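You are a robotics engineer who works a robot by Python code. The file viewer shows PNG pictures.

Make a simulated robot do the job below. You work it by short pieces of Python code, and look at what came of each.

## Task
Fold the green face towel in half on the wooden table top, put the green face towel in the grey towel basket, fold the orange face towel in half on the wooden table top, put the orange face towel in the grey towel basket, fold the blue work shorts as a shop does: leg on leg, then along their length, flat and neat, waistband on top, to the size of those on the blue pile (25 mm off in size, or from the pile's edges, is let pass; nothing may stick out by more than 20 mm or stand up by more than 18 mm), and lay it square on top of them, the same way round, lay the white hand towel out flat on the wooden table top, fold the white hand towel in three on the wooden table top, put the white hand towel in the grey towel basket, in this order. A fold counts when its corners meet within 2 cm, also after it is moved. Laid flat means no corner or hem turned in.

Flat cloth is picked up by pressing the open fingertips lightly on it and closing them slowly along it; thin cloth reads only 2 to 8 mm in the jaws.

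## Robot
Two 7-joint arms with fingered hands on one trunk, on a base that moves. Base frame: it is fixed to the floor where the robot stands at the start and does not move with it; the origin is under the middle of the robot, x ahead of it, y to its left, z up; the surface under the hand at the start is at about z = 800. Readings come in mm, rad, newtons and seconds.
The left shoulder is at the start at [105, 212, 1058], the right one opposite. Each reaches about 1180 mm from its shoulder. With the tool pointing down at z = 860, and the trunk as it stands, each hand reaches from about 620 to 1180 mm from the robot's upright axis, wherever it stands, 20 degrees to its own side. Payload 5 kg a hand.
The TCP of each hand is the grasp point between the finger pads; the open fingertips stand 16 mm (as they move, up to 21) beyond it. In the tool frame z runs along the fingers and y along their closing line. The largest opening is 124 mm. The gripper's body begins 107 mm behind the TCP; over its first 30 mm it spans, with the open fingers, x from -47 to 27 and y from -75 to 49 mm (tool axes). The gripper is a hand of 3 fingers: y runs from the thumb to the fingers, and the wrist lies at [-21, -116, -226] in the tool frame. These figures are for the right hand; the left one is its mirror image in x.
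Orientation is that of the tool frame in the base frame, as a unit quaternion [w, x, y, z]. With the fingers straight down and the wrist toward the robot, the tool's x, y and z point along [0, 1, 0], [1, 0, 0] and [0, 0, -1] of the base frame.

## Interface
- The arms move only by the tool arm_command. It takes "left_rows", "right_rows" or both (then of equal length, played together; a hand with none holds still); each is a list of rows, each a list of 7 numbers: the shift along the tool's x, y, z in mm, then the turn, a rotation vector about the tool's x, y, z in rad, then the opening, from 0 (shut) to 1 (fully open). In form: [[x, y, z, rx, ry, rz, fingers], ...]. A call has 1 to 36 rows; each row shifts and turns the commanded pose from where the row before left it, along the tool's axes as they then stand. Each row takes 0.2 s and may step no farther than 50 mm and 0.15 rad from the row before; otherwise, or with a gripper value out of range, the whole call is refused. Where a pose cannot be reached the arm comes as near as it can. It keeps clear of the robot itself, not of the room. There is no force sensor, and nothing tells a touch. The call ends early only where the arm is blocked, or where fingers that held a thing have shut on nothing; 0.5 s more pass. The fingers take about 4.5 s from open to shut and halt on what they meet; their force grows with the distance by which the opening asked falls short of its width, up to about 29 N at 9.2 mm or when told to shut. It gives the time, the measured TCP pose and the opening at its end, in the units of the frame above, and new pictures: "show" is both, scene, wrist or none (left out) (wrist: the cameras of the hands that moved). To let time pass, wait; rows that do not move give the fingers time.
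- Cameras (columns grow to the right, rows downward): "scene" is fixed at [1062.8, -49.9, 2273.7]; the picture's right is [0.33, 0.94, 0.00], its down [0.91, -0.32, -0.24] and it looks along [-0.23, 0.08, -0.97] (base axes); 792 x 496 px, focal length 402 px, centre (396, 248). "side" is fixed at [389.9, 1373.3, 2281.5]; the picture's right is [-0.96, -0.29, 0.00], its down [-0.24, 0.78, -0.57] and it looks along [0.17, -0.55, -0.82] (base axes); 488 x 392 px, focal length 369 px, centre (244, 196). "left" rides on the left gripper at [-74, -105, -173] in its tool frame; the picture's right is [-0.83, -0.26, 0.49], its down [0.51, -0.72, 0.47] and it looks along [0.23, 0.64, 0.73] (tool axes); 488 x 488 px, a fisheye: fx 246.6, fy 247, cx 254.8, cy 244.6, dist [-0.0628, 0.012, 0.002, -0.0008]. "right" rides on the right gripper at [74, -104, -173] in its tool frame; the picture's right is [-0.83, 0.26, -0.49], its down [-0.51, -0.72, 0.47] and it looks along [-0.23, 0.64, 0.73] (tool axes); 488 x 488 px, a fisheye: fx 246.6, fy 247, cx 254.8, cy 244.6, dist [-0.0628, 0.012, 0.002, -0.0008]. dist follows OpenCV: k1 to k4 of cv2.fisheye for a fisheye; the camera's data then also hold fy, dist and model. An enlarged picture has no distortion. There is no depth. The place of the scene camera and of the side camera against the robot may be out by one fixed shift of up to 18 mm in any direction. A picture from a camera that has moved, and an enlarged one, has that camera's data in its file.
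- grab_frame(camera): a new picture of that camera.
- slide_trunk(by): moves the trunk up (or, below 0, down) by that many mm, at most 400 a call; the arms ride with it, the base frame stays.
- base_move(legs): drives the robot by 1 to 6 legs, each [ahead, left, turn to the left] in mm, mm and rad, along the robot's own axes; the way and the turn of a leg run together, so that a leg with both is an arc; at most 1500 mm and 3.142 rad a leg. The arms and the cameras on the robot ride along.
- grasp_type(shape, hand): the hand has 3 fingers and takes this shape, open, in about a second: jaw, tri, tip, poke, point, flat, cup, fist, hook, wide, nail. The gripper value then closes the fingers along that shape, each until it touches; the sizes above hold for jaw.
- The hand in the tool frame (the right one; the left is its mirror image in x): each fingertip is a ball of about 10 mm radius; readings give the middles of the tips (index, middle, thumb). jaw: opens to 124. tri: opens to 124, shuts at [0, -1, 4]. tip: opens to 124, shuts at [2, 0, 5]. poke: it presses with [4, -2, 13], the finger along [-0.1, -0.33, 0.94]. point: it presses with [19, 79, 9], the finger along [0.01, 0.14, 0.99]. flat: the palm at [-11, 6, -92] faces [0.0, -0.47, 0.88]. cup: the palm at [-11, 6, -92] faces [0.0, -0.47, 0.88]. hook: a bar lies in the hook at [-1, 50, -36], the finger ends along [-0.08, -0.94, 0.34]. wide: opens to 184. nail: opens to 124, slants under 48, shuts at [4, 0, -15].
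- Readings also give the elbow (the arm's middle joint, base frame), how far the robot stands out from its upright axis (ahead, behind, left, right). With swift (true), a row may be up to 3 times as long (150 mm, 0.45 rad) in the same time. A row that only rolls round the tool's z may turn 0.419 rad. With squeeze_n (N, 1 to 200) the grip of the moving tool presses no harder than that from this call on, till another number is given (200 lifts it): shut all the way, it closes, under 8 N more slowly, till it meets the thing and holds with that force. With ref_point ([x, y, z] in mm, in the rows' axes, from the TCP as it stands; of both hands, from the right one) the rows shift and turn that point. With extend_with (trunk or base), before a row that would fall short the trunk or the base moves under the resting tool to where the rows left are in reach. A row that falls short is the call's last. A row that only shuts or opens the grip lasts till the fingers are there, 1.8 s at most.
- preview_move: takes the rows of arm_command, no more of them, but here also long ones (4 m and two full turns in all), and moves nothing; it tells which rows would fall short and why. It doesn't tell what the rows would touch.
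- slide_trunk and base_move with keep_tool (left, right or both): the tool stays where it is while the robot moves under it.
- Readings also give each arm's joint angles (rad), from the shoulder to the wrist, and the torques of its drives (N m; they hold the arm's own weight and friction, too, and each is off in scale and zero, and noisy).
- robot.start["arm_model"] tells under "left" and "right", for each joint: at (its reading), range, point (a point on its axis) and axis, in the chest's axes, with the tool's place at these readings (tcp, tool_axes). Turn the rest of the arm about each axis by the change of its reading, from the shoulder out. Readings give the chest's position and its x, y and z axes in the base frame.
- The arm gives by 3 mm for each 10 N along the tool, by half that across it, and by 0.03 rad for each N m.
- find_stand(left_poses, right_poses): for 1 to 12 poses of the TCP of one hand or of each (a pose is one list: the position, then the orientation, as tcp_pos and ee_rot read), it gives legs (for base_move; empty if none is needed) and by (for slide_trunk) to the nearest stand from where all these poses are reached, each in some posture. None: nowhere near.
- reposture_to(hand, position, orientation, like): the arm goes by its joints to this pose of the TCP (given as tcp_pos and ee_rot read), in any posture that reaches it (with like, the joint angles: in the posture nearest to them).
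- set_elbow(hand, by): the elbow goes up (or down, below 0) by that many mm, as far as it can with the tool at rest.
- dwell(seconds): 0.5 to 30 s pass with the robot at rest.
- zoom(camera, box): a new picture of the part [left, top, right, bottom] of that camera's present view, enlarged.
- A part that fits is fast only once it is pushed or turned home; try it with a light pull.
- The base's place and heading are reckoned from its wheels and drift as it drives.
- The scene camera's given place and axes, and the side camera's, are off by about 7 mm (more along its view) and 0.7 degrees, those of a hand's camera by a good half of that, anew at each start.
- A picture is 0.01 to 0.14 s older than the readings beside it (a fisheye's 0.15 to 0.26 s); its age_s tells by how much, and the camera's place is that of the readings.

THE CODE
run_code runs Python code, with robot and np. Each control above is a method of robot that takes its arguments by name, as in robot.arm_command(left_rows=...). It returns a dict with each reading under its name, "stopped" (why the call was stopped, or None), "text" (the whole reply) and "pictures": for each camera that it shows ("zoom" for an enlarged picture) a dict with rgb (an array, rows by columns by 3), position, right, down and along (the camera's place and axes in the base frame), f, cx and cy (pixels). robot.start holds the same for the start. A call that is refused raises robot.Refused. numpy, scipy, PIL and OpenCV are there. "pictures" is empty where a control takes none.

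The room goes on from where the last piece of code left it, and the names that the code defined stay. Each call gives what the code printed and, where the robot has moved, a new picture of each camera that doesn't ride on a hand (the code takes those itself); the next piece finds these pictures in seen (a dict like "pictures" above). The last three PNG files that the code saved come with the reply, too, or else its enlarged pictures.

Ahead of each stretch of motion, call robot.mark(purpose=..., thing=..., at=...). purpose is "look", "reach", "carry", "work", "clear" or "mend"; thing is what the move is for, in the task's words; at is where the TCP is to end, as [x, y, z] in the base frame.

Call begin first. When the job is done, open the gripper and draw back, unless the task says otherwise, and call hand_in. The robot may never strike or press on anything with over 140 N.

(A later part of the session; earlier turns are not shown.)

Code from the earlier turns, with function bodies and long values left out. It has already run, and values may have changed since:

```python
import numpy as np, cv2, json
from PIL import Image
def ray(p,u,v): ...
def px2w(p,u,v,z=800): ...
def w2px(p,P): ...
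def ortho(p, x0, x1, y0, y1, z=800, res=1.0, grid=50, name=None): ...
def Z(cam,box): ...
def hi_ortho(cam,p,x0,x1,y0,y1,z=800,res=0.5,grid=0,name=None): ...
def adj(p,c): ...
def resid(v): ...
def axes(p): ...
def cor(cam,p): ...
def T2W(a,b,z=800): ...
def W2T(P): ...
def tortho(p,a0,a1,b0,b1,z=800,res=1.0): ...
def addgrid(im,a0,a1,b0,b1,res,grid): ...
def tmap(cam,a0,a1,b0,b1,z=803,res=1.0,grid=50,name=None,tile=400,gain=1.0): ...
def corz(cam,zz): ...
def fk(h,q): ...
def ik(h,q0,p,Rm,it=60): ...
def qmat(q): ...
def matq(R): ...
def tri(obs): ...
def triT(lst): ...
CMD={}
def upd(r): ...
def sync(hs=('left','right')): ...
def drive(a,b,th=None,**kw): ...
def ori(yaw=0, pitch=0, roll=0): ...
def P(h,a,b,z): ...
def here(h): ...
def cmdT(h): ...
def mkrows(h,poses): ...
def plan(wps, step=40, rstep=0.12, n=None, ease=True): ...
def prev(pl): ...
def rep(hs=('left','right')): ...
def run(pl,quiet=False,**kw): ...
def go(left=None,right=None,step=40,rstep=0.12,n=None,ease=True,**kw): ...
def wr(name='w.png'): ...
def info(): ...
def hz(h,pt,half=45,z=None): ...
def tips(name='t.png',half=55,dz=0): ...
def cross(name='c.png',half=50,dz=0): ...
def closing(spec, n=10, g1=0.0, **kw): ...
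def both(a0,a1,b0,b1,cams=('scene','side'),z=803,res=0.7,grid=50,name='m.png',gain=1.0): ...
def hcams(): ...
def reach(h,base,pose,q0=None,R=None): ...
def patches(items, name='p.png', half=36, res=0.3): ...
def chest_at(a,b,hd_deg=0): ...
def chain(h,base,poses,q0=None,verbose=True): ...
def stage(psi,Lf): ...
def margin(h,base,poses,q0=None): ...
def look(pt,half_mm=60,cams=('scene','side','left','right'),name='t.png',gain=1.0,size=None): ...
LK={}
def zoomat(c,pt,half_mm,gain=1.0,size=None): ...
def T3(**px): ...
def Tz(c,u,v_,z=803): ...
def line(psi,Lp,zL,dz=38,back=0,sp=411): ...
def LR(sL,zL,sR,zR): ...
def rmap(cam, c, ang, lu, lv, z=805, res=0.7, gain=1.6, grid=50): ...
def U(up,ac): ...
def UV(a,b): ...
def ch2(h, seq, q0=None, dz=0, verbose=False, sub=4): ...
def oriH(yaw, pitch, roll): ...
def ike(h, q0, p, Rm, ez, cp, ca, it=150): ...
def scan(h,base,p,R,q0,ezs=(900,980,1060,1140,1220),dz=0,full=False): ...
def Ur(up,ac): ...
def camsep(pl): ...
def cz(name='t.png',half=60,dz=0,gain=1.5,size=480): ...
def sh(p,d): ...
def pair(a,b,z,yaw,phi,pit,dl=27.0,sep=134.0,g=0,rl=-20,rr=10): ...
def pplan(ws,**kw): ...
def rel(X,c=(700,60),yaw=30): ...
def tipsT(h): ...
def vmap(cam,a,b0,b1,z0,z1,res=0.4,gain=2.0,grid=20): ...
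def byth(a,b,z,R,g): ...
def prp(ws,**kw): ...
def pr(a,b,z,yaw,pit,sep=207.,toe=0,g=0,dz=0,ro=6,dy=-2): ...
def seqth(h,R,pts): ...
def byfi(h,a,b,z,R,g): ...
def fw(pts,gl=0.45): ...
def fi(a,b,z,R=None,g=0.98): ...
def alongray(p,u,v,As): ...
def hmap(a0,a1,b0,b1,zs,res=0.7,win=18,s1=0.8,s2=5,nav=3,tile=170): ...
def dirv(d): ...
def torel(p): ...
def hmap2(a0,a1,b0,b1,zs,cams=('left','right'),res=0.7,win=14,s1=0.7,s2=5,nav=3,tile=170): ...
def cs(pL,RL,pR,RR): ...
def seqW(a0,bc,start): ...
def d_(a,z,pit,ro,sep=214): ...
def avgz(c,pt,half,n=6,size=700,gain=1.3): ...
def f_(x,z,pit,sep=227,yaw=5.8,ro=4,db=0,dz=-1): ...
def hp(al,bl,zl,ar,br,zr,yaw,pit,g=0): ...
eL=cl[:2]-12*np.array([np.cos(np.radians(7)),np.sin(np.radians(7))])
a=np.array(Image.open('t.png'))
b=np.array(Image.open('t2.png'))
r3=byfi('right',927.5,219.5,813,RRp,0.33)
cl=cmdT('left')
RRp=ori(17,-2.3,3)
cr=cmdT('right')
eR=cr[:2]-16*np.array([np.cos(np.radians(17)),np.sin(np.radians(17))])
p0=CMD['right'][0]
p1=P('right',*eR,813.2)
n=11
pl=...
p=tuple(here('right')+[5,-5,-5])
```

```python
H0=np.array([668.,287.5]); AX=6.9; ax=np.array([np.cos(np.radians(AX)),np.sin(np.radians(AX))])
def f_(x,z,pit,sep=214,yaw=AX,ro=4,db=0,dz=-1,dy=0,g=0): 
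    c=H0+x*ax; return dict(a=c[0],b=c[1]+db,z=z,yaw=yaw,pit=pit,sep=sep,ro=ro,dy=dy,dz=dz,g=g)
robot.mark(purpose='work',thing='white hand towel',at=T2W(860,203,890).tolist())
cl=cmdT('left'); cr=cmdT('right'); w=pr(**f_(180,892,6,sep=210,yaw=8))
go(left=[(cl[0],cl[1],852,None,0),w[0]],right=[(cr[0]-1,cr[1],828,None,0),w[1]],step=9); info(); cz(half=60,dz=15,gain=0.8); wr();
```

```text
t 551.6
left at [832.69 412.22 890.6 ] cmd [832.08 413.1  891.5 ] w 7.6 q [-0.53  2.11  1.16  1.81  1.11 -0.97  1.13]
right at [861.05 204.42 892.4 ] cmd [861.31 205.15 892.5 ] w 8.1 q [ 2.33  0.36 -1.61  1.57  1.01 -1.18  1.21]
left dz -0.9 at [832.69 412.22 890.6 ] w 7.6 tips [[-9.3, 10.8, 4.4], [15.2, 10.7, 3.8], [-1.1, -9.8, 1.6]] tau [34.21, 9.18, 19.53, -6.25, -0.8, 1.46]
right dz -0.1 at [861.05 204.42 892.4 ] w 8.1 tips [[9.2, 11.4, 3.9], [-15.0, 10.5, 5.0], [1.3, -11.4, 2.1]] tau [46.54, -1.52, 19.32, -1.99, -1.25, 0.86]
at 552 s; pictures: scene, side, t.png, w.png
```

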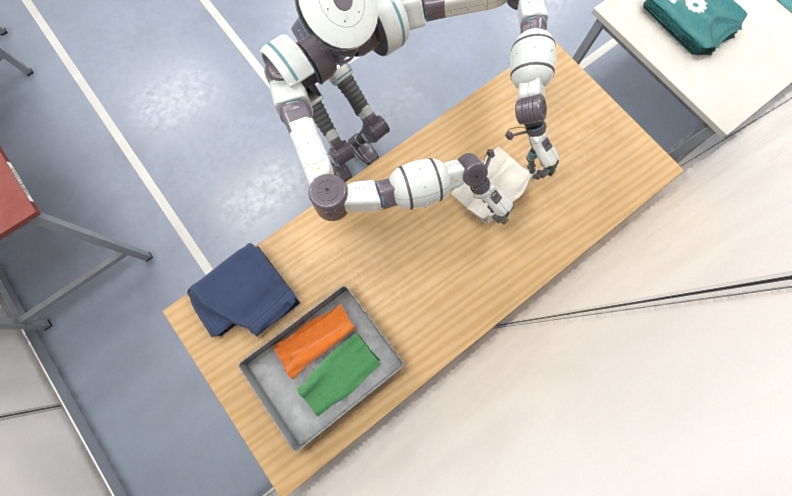

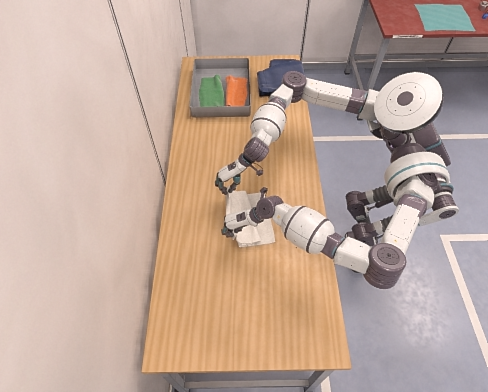

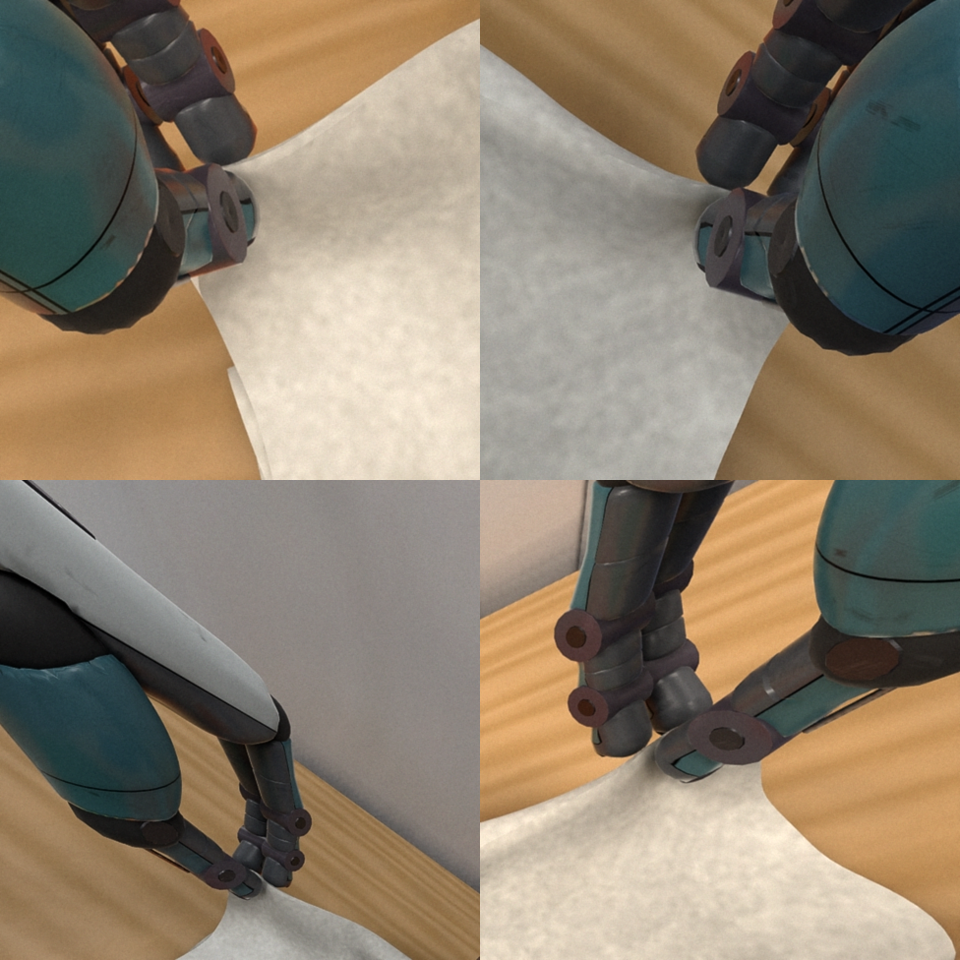

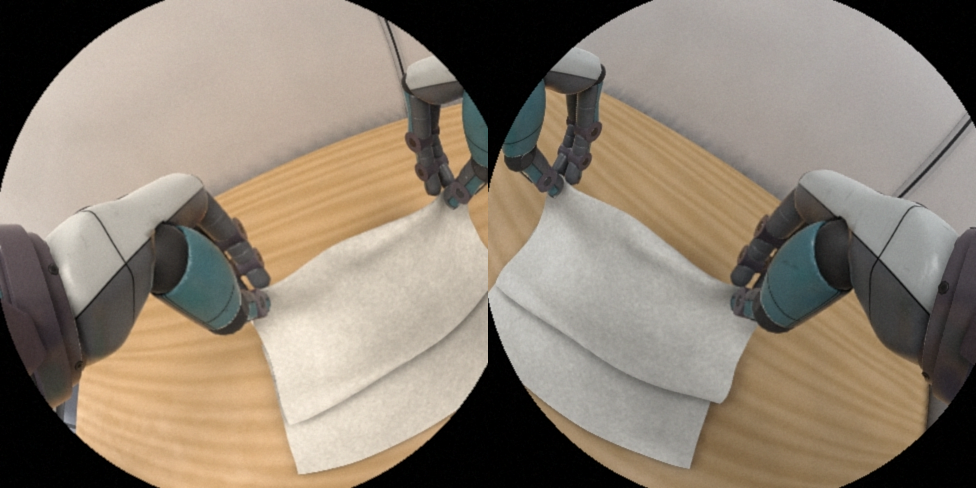

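```python
robot.mark(purpose='work',thing='white hand towel',at=T2W(820,195,1100).tolist())
W=[f_(155,970,11,sep=216),f_(152,1045,16,sep=219),f_(140,1103,20,sep=219)]
run(prp(W,step=14)); info(); wr()
look(tuple(here('left')+[10,5,-15]),50,cams=('scene','side'),gain=0.8,size=600,name='t.png'); LK3=dict(LK)
look(tuple(here('right')+[10,-5,-15]),50,cams=('scene','side'),gain=0.8,size=600,name='t2.png'); LK4=dict(LK)
a=np.array(Image.open('t.png')); b=np.array(Image.open('t2.png')); Image.fromarray(np.vstack([a,b])).save('t2.png'); both(620,900,100,490,res=0.5,gain=0.75); wr();
```

```text
t 555.8
left at [ 794.21  411.77 1102.  ] cmd [ 793.83  413.03 1102.5 ] w 7.6 q [-0.29  2.03  1.27  1.94  1.12 -1.1   1.08]
right at [ 819.29  195.15 1103.7 ] cmd [ 820.14  195.61 1103.5 ] w 8.3 q [ 2.55  0.43 -1.51  1.73  0.97 -1.3   1.29]
left dz -0.5 at [ 794.21  411.77 1102.  ] w 7.6 tips [[-9.3, 10.8, 4.4], [14.8, 11.0, 4.7], [-1.5, -9.0, 2.5]] tau [29.48, 14.22, 17.75, -8.3, -1.04, 1.55]
right dz 0.2 at [ 819.29  195.15 1103.7 ] w 8.3 tips [[9.1, 11.1, 3.2], [-15.0, 10.5, 5.0], [0.9, -10.2, 1.2]] tau [43.14, -0.38, 17.49, -4.71, -1.43, 0.85]
at 557 s; pictures: scene, side, t2.png, m.png, w.png
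```

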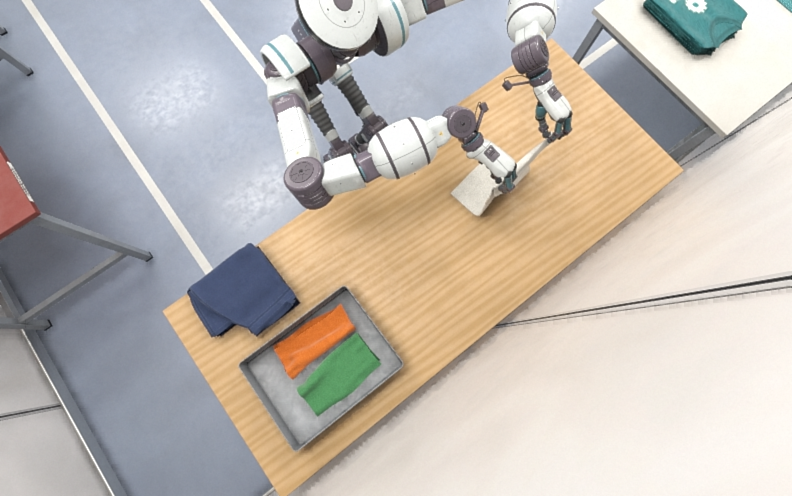

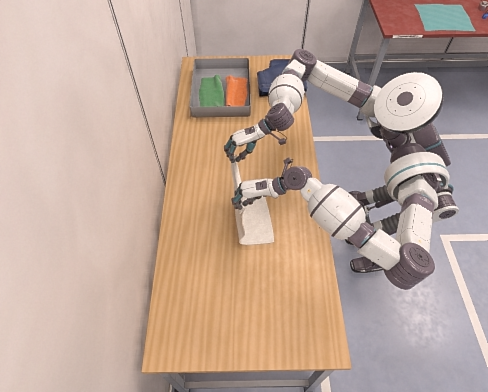

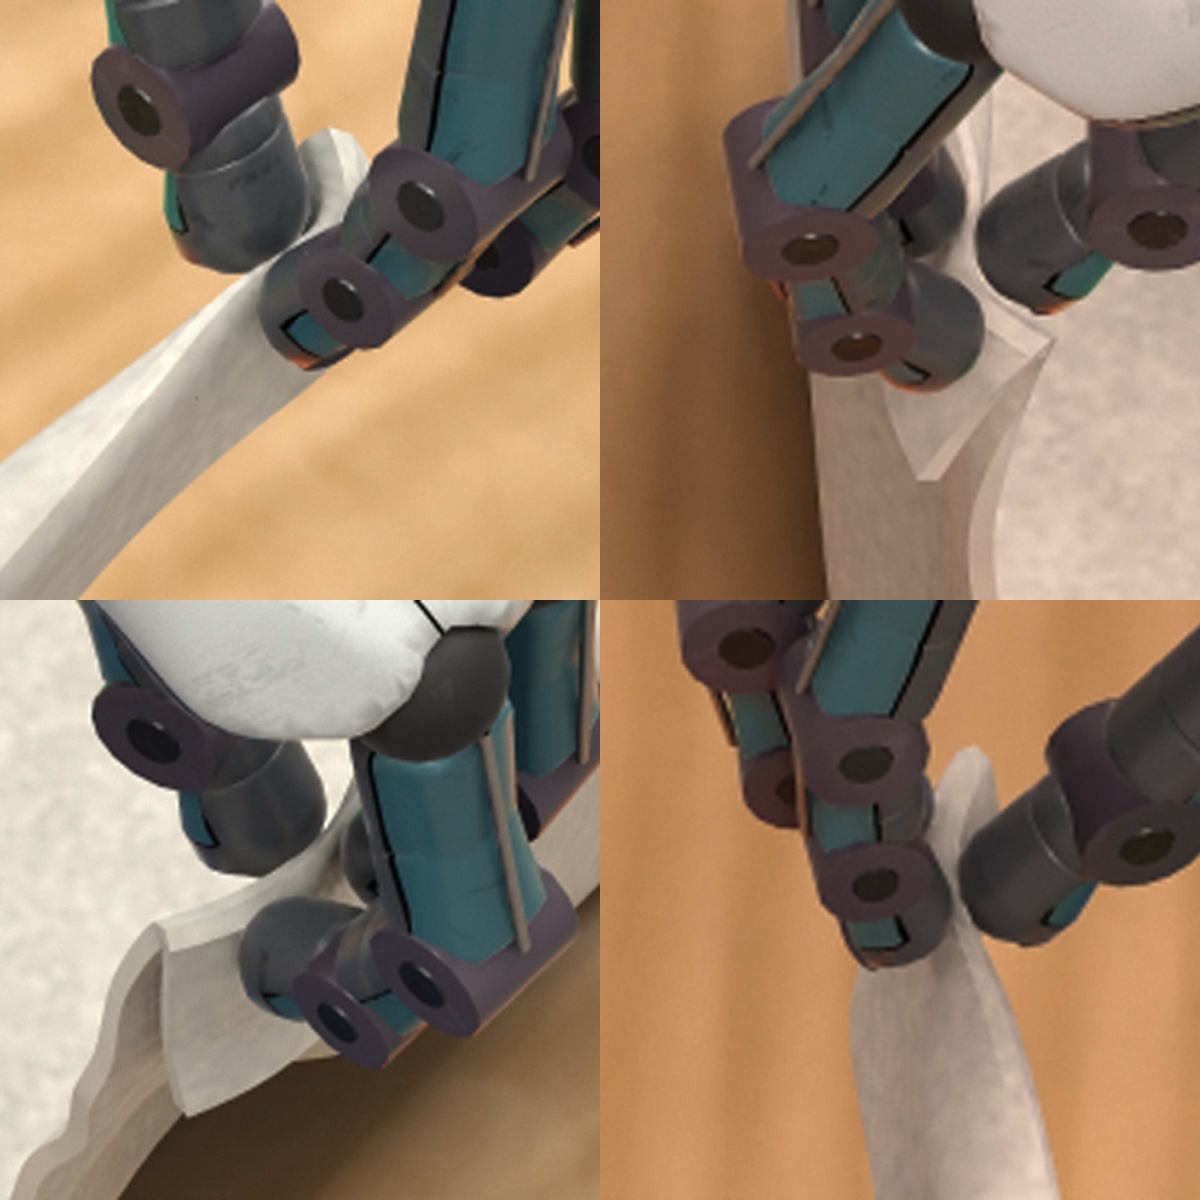

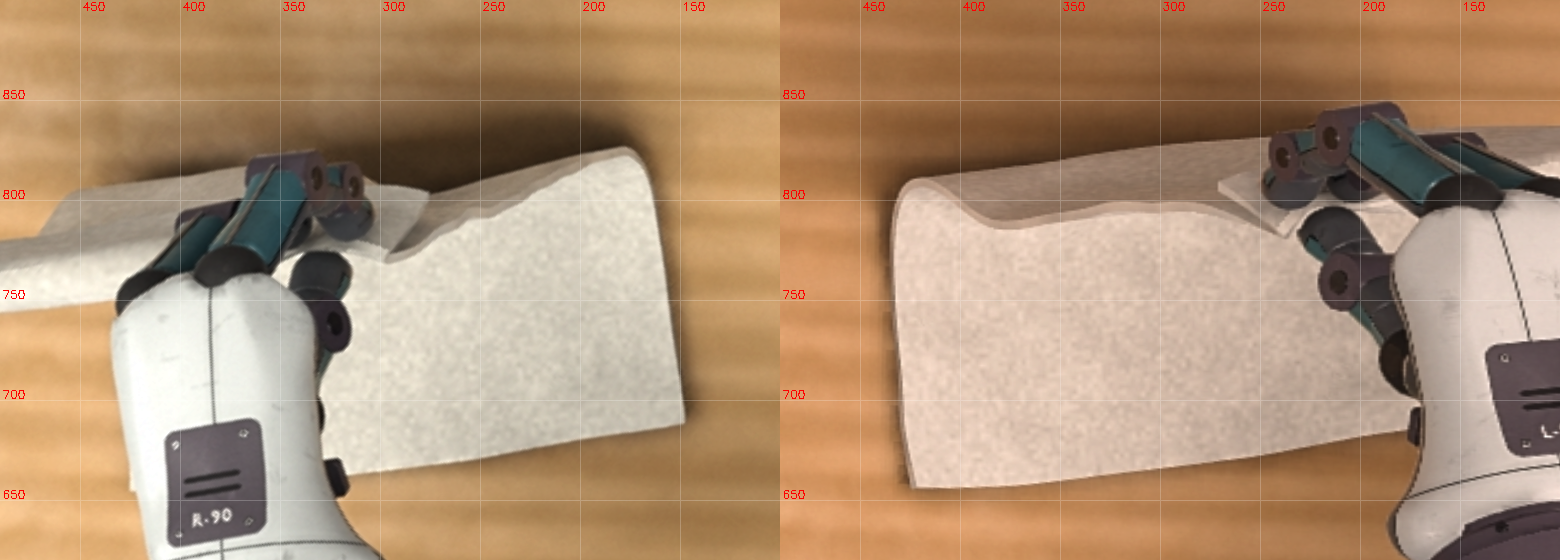

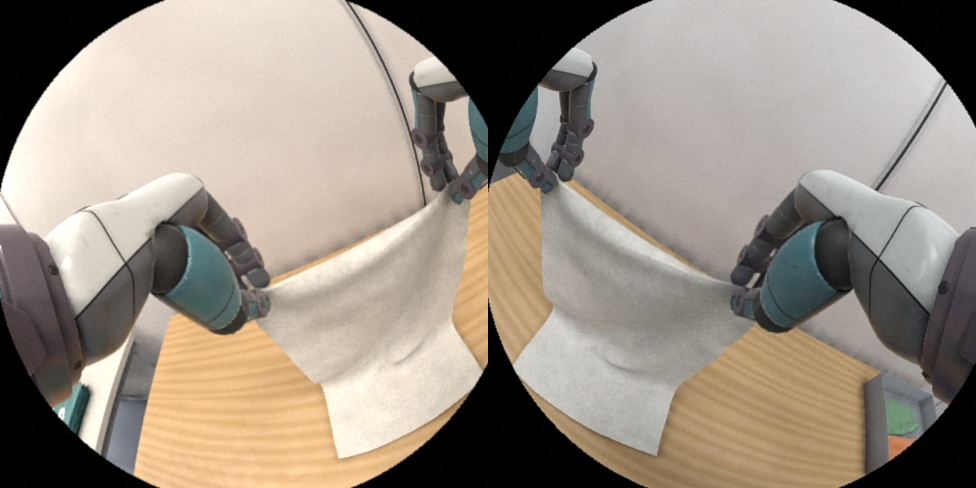

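```python
LK.update(LK4); print('R ridge end',T3(scene=(162,326),side=(372,146)))
for z in(1065,1075,1085): print('R tip',Tz('scene',188,514,z))
LK.update(LK3); print('L ridge end',T3(scene=(335,130),side=(452,340)))
for z in(1065,1075,1085): print('L tip',Tz('side',325,480,z))
print(here('left'),here('right'))
patches([('side',656,424,804),('left',656,424,804),('right',656,424,804),('scene',689,148,804),('left',689,148,804),('right',689,148,804)])
look((805,430,850),70,cams=('side','left'),gain=0.8,size=600,name='t.png')
look((825,165,850),70,cams=('scene','right'),gain=0.8,size=600,name='t2.png')
a=np.array(Image.open('t.png')); b=np.array(Image.open('t2.png')); Image.fromarray(np.vstack([a,b])).save('t2.png')
```

```text
R ridge end (array([ 819.1,  163.3, 1100.8]), [0.4, 0.4])
R tip [ 840.5  161.6 1065. ]
R tip [ 841.9  157.2 1075. ]
R tip [ 843.3  152.8 1085. ]
L ridge end (array([ 783.5,  431.9, 1100.9]), [1.0, 1.0])
L tip [ 803.9  436.  1065. ]
L tip [ 803.8  442.3 1075. ]
L tip [ 803.7  448.5 1085. ]
[ 794.21  411.77 1102.  ] [ 819.29  195.15 1103.7 ]
at 557 s; pictures: p.png, t.png, t2.png
```

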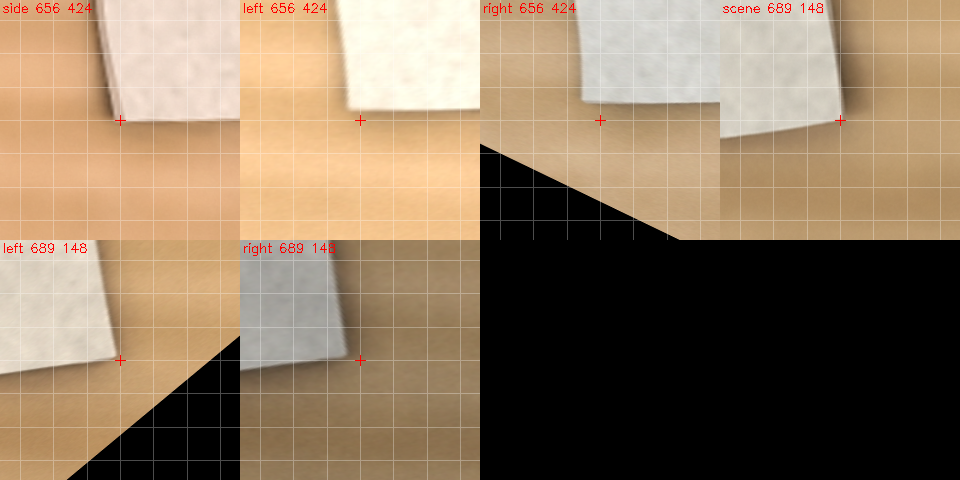

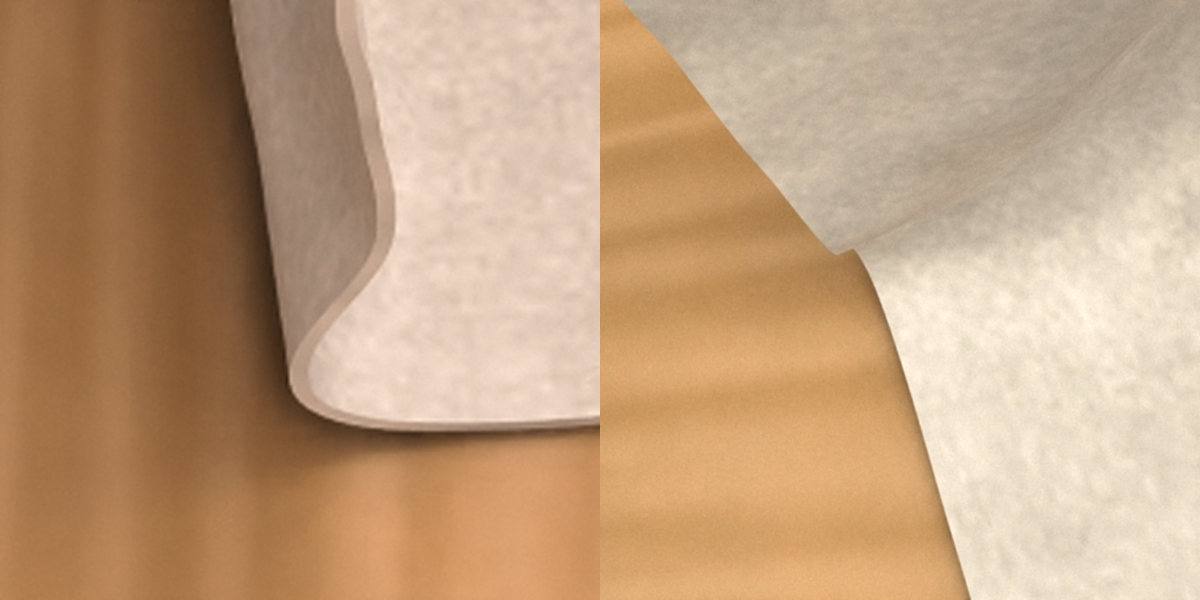

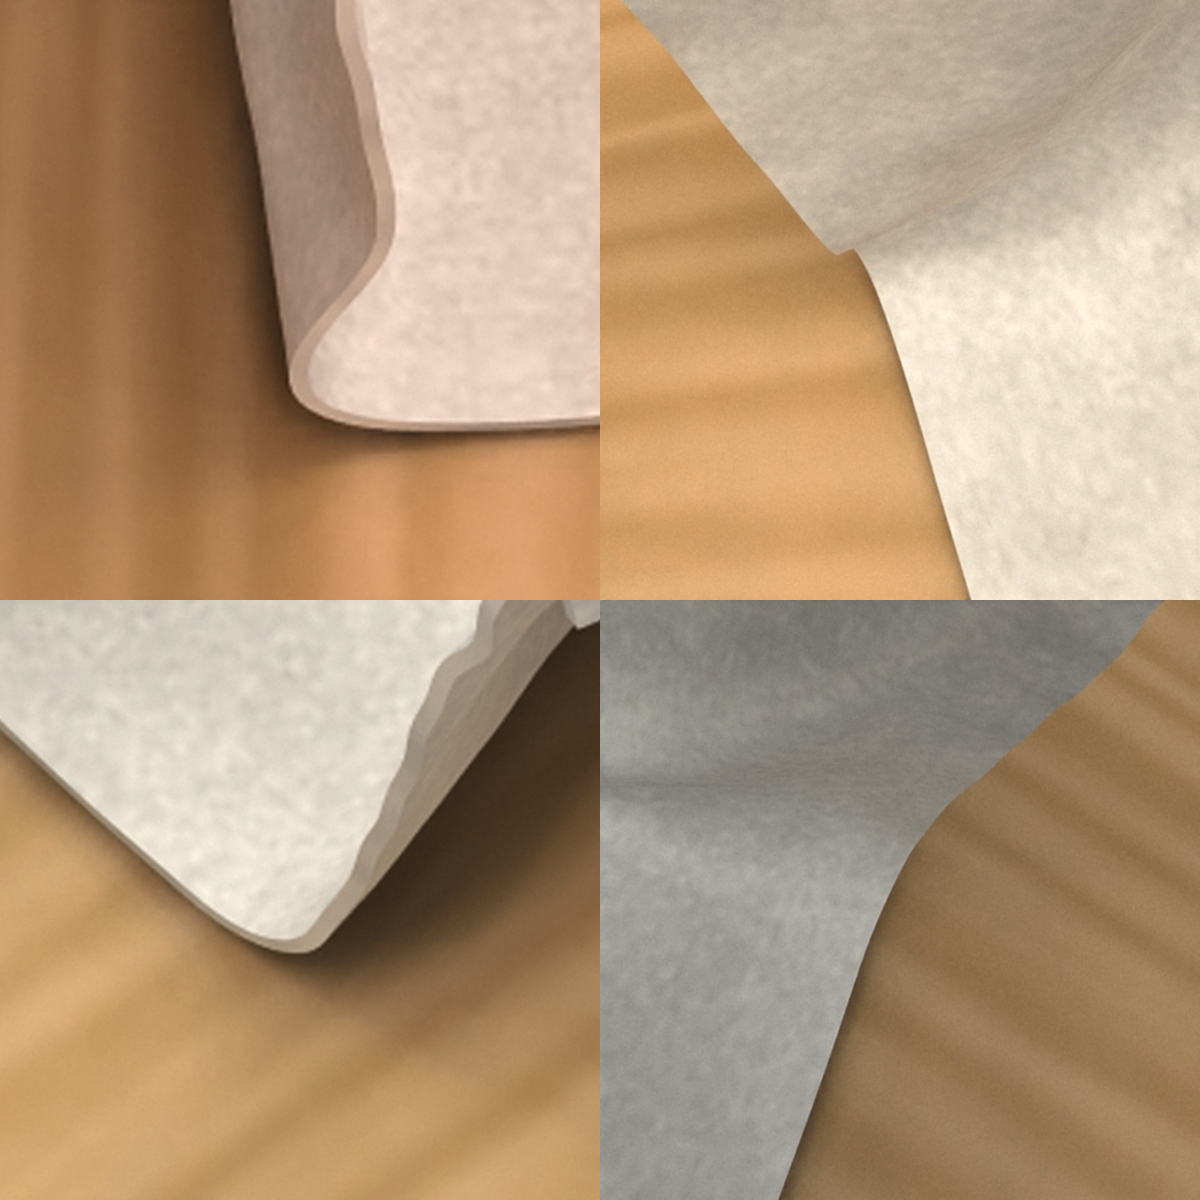

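```python
H0=np.array([672.5,286.]); AX=6.8; ax=np.array([np.cos(np.radians(AX)),np.sin(np.radians(AX))])
def g_(x,z,pit,sep=219,db=4,dz=4,yaw=None,**k): return f_(x,z,pit,sep=sep,db=db,dz=dz,yaw=AX if yaw is None else yaw,**k)
robot.mark(purpose='work',thing='white hand towel',at=T2W(735,185,1000).tolist())
W=[g_(126,1078,20),g_(92,1043,20),g_(50,1001,20)]
run(prp(W,step=11)); info()
look((800,430,830),70,cams=('side','left'),gain=0.8,size=600,name='t.png'); LK3=dict(LK)
look((830,165,830),70,cams=('scene','right'),gain=0.8,size=600,name='t2.png'); LK4=dict(LK)
a=np.array(Image.open('t.png')); b=np.array(Image.open('t2.png')); Image.fromarray(np.vstack([a,b])).save('t2.png'); both(620,900,100,490,z=808,res=0.5,gain=0.75); wr();
```

```text
t 560.4
left at [ 709.48  403.15 1002.8 ] cmd [ 709.18  404.65 1003.  ] w 7.6 q [-0.36  1.86  1.23  2.23  0.92 -1.13  1.26]
right at [734.9  186.94 998.6 ] cmd [735.11 187.19 999.  ] w 8.3 q [ 2.47  0.5  -1.58  2.04  0.82 -1.38  1.52]
left dz -0.2 at [ 709.48  403.15 1002.8 ] w 7.6 tips [[-9.3, 10.8, 4.4], [14.8, 11.0, 4.7], [-1.5, -9.0, 2.5]] tau [24.15, 13.83, 17.53, -7.72, -1.13, 1.11]
right dz -0.4 at [734.9  186.94 998.6 ] w 8.3 tips [[9.1, 11.1, 3.2], [-15.0, 10.5, 5.0], [0.9, -10.2, 1.2]] tau [37.96, -0.39, 16.42, -4.15, -1.68, 0.02]
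at 561 s; pictures: scene, side, t2.png, m.png, w.png
```

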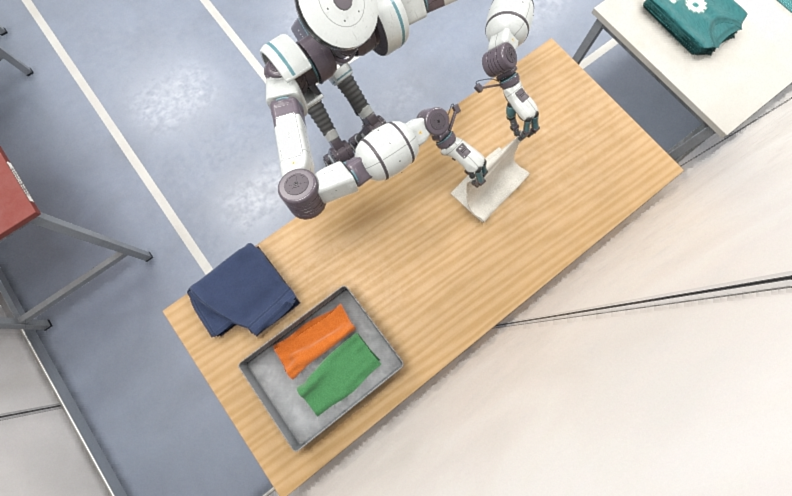

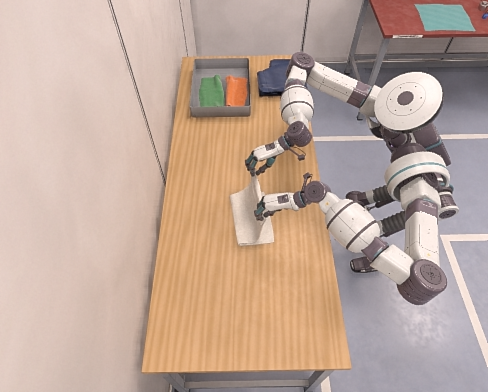

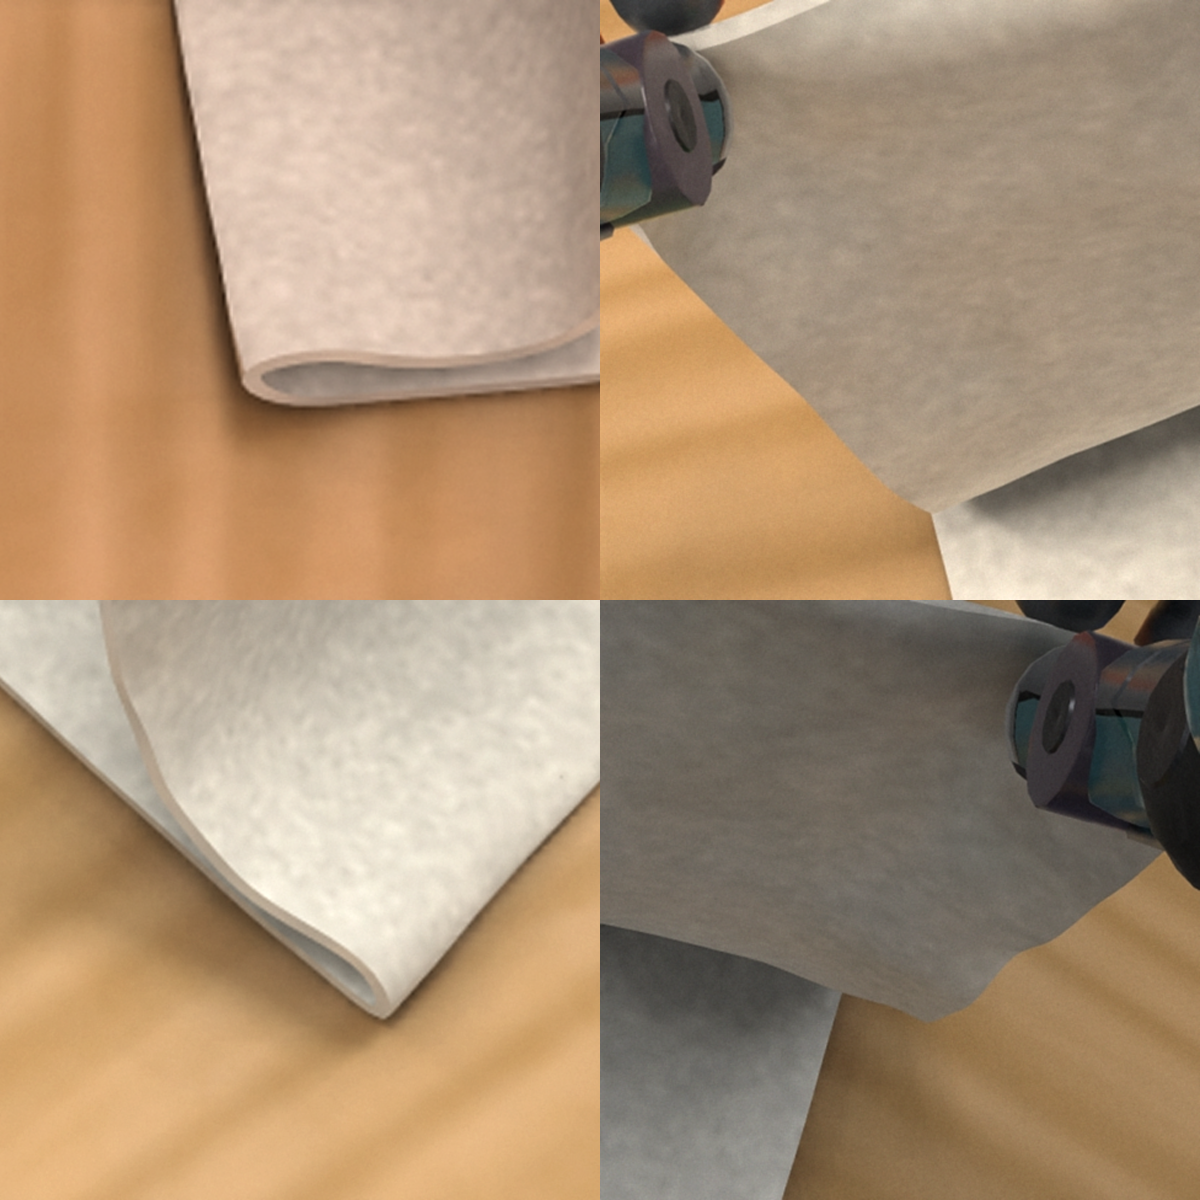

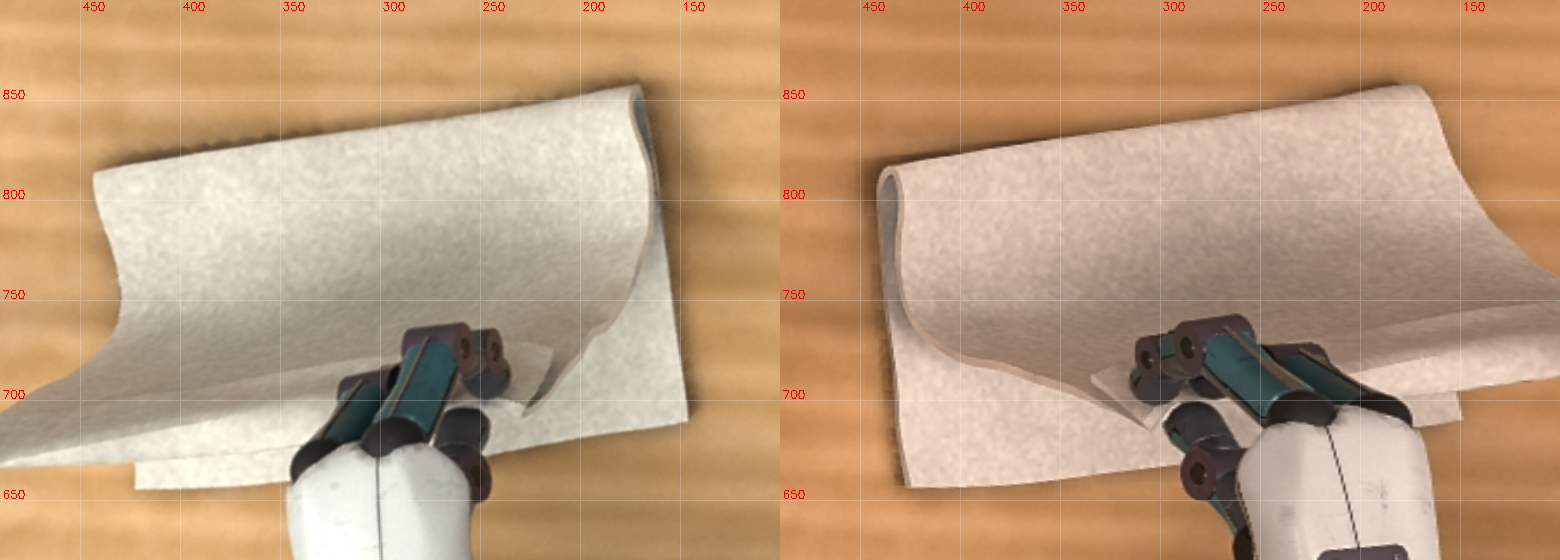

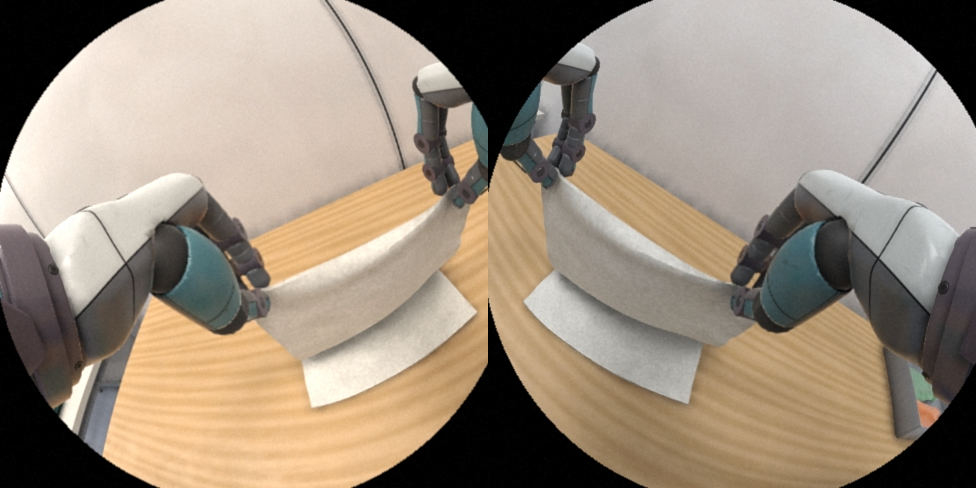

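```python
W=[g_(16,996,20,yaw=AX-5,dy=4)]
run(prp(W,step=7)); info()
look((800,430,830),70,cams=('side','left'),gain=0.8,size=600,name='t.png'); LK3=dict(LK)
look((830,165,830),70,cams=('scene','right'),gain=0.8,size=600,name='t2.png'); LK4=dict(LK)
a=np.array(Image.open('t.png')); b=np.array(Image.open('t2.png')); Image.fromarray(np.vstack([a,b])).save('t2.png'); both(620,900,100,490,z=808,res=0.5,gain=0.75)
```

```text
t 563.1
left at [685.1  399.87 998.1 ] cmd [684.95 401.34 998.  ] w 7.6 q [-0.35  1.83  1.22  2.29  0.92 -1.14  1.26]
right at [692.48 182.28 993.6 ] cmd [691.83 182.45 994.  ] w 8.3 q [ 2.48  0.51 -1.58  2.14  0.82 -1.46  1.59]
left dz 0.1 at [685.1  399.87 998.1 ] w 7.6 tips [[-9.3, 10.8, 4.4], [14.8, 11.0, 4.7], [-1.5, -9.0, 2.5]] tau [21.88, 13.49, 16.29, -6.39, -1.34, 1.01]
right dz -0.4 at [692.48 182.28 993.6 ] w 8.3 tips [[9.1, 11.1, 3.2], [-15.0, 10.5, 5.0], [0.9, -10.2, 1.2]] tau [38.43, -0.51, 16.7, -5.07, -1.62, 0.02]
at 564 s; pictures: scene, side, t.png, t2.png, m.png
```

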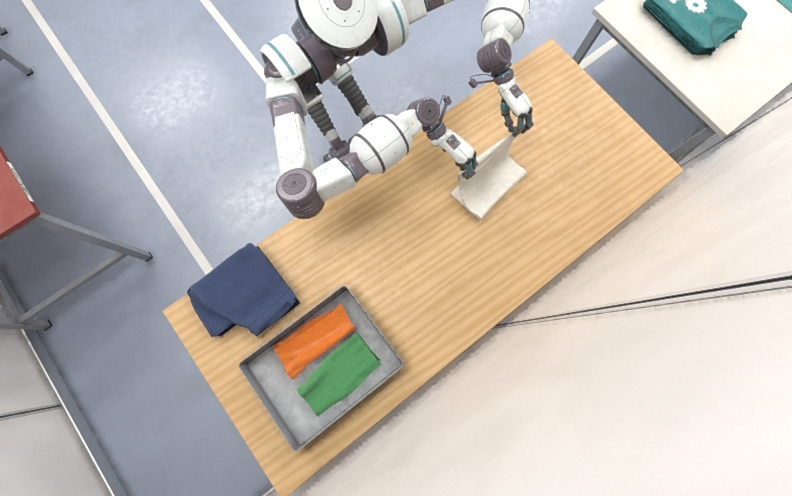

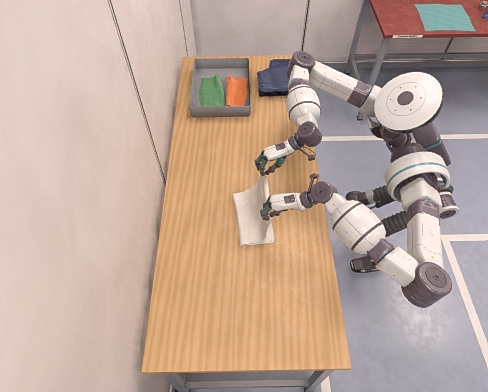

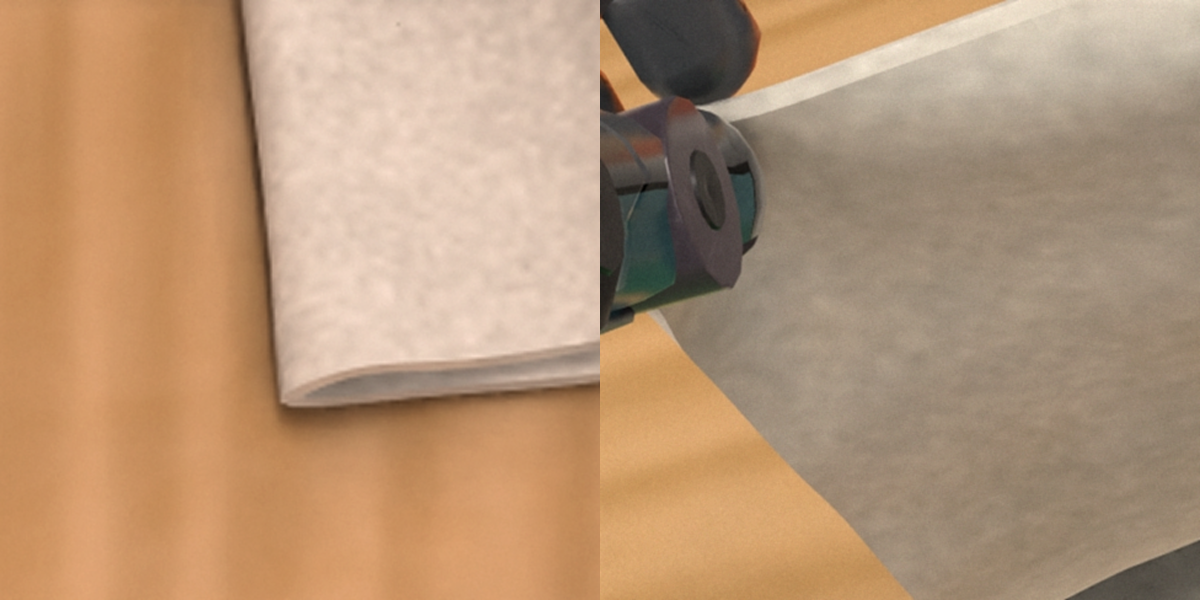

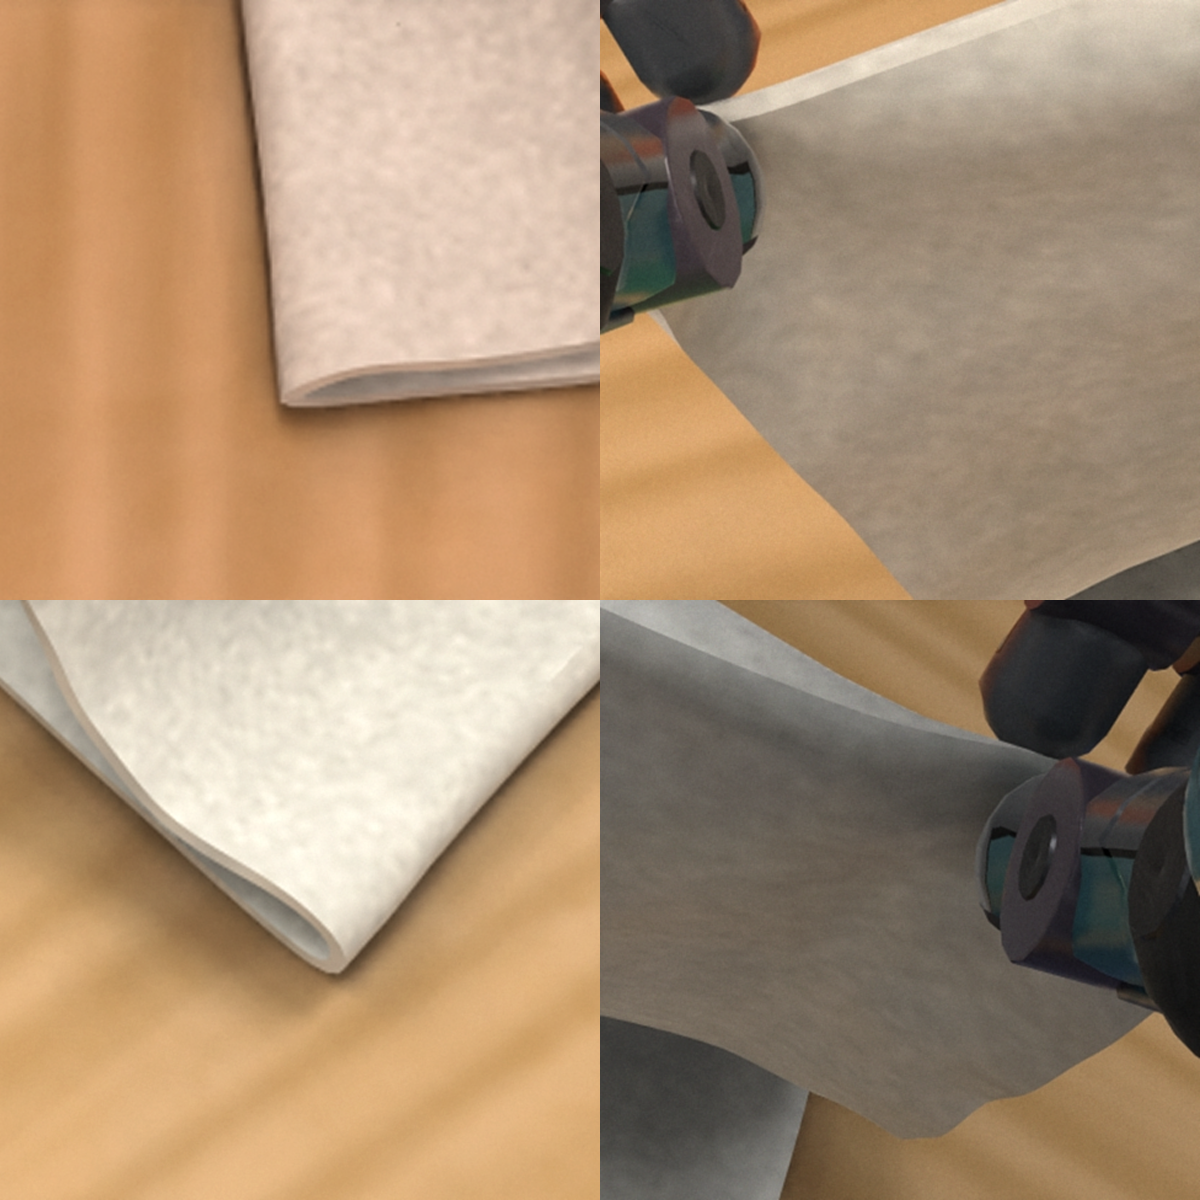

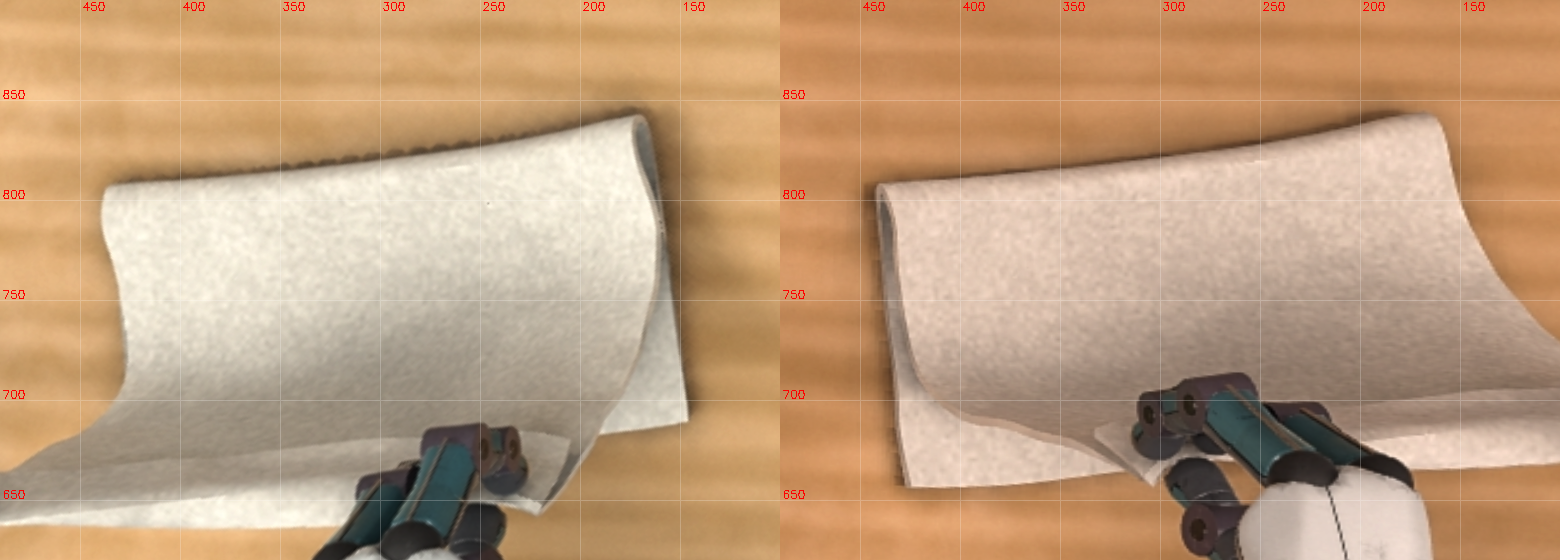

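```python
W=[g_(2,968,20,yaw=AX-1.5,dy=1.5,db=5),g_(-11,945,20,yaw=AX+1,dy=-1,db=6),g_(0,932,21,yaw=AX+1.2,dy=-1,db=6),g_(34,906,23,yaw=AX+1.2,dy=-1,db=6)]
pl=prp(W,step=8); r_=robot.preview_move(**{h+'_rows':mkrows(h,pl[h]) for h in pl}); print(len(pl['left']),r_['text'][:40])
if 'every row is in reach' in r_['text']:
    run(pl); info()
    look((690,425,830),75,cams=('side','left'),gain=0.8,size=600,name='t.png'); LK3=dict(LK)
    look((720,155,830),75,cams=('scene','right'),gain=0.8,size=600,name='t2.png'); LK4=dict(LK)
    a=np.array(Image.open('t.png')); b=np.array(Image.open('t2.png')); Image.fromarray(np.vstack([a,b])).save('t2.png'); both(600,900,100,490,z=810,res=0.5,gain=0.75); wr()
```

```text
19 every row is in reach
left fingertips at
t 567.7
left at [691.26 403.5  908.6 ] cmd [691.02 404.46 908.  ] w 7.6 q [-0.52  1.8   1.15  2.33  0.6  -1.07  1.44]
right at [720.94 187.22 904.  ] cmd [721.5  187.59 904.  ] w 8.3 q [ 2.35  0.5  -1.68  2.12  0.58 -1.39  1.65]
left dz 0.6 at [691.26 403.5  908.6 ] w 7.6 tips [[-9.0, 12.0, 3.5], [14.8, 11.0, 4.7], [-1.5, -9.0, 2.5]] tau [21.86, 9.29, 16.39, -3.35, -1.53, 0.73]
right dz 0.0 at [720.94 187.22 904.  ] w 8.3 tips [[9.1, 11.1, 3.2], [-15.0, 10.5, 5.0], [0.9, -10.2, 1.2]] tau [39.38, -1.26, 17.06, -2.83, -1.89, 0.08]
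at 568 s; pictures: scene, side, t2.png, m.png, w.png
```

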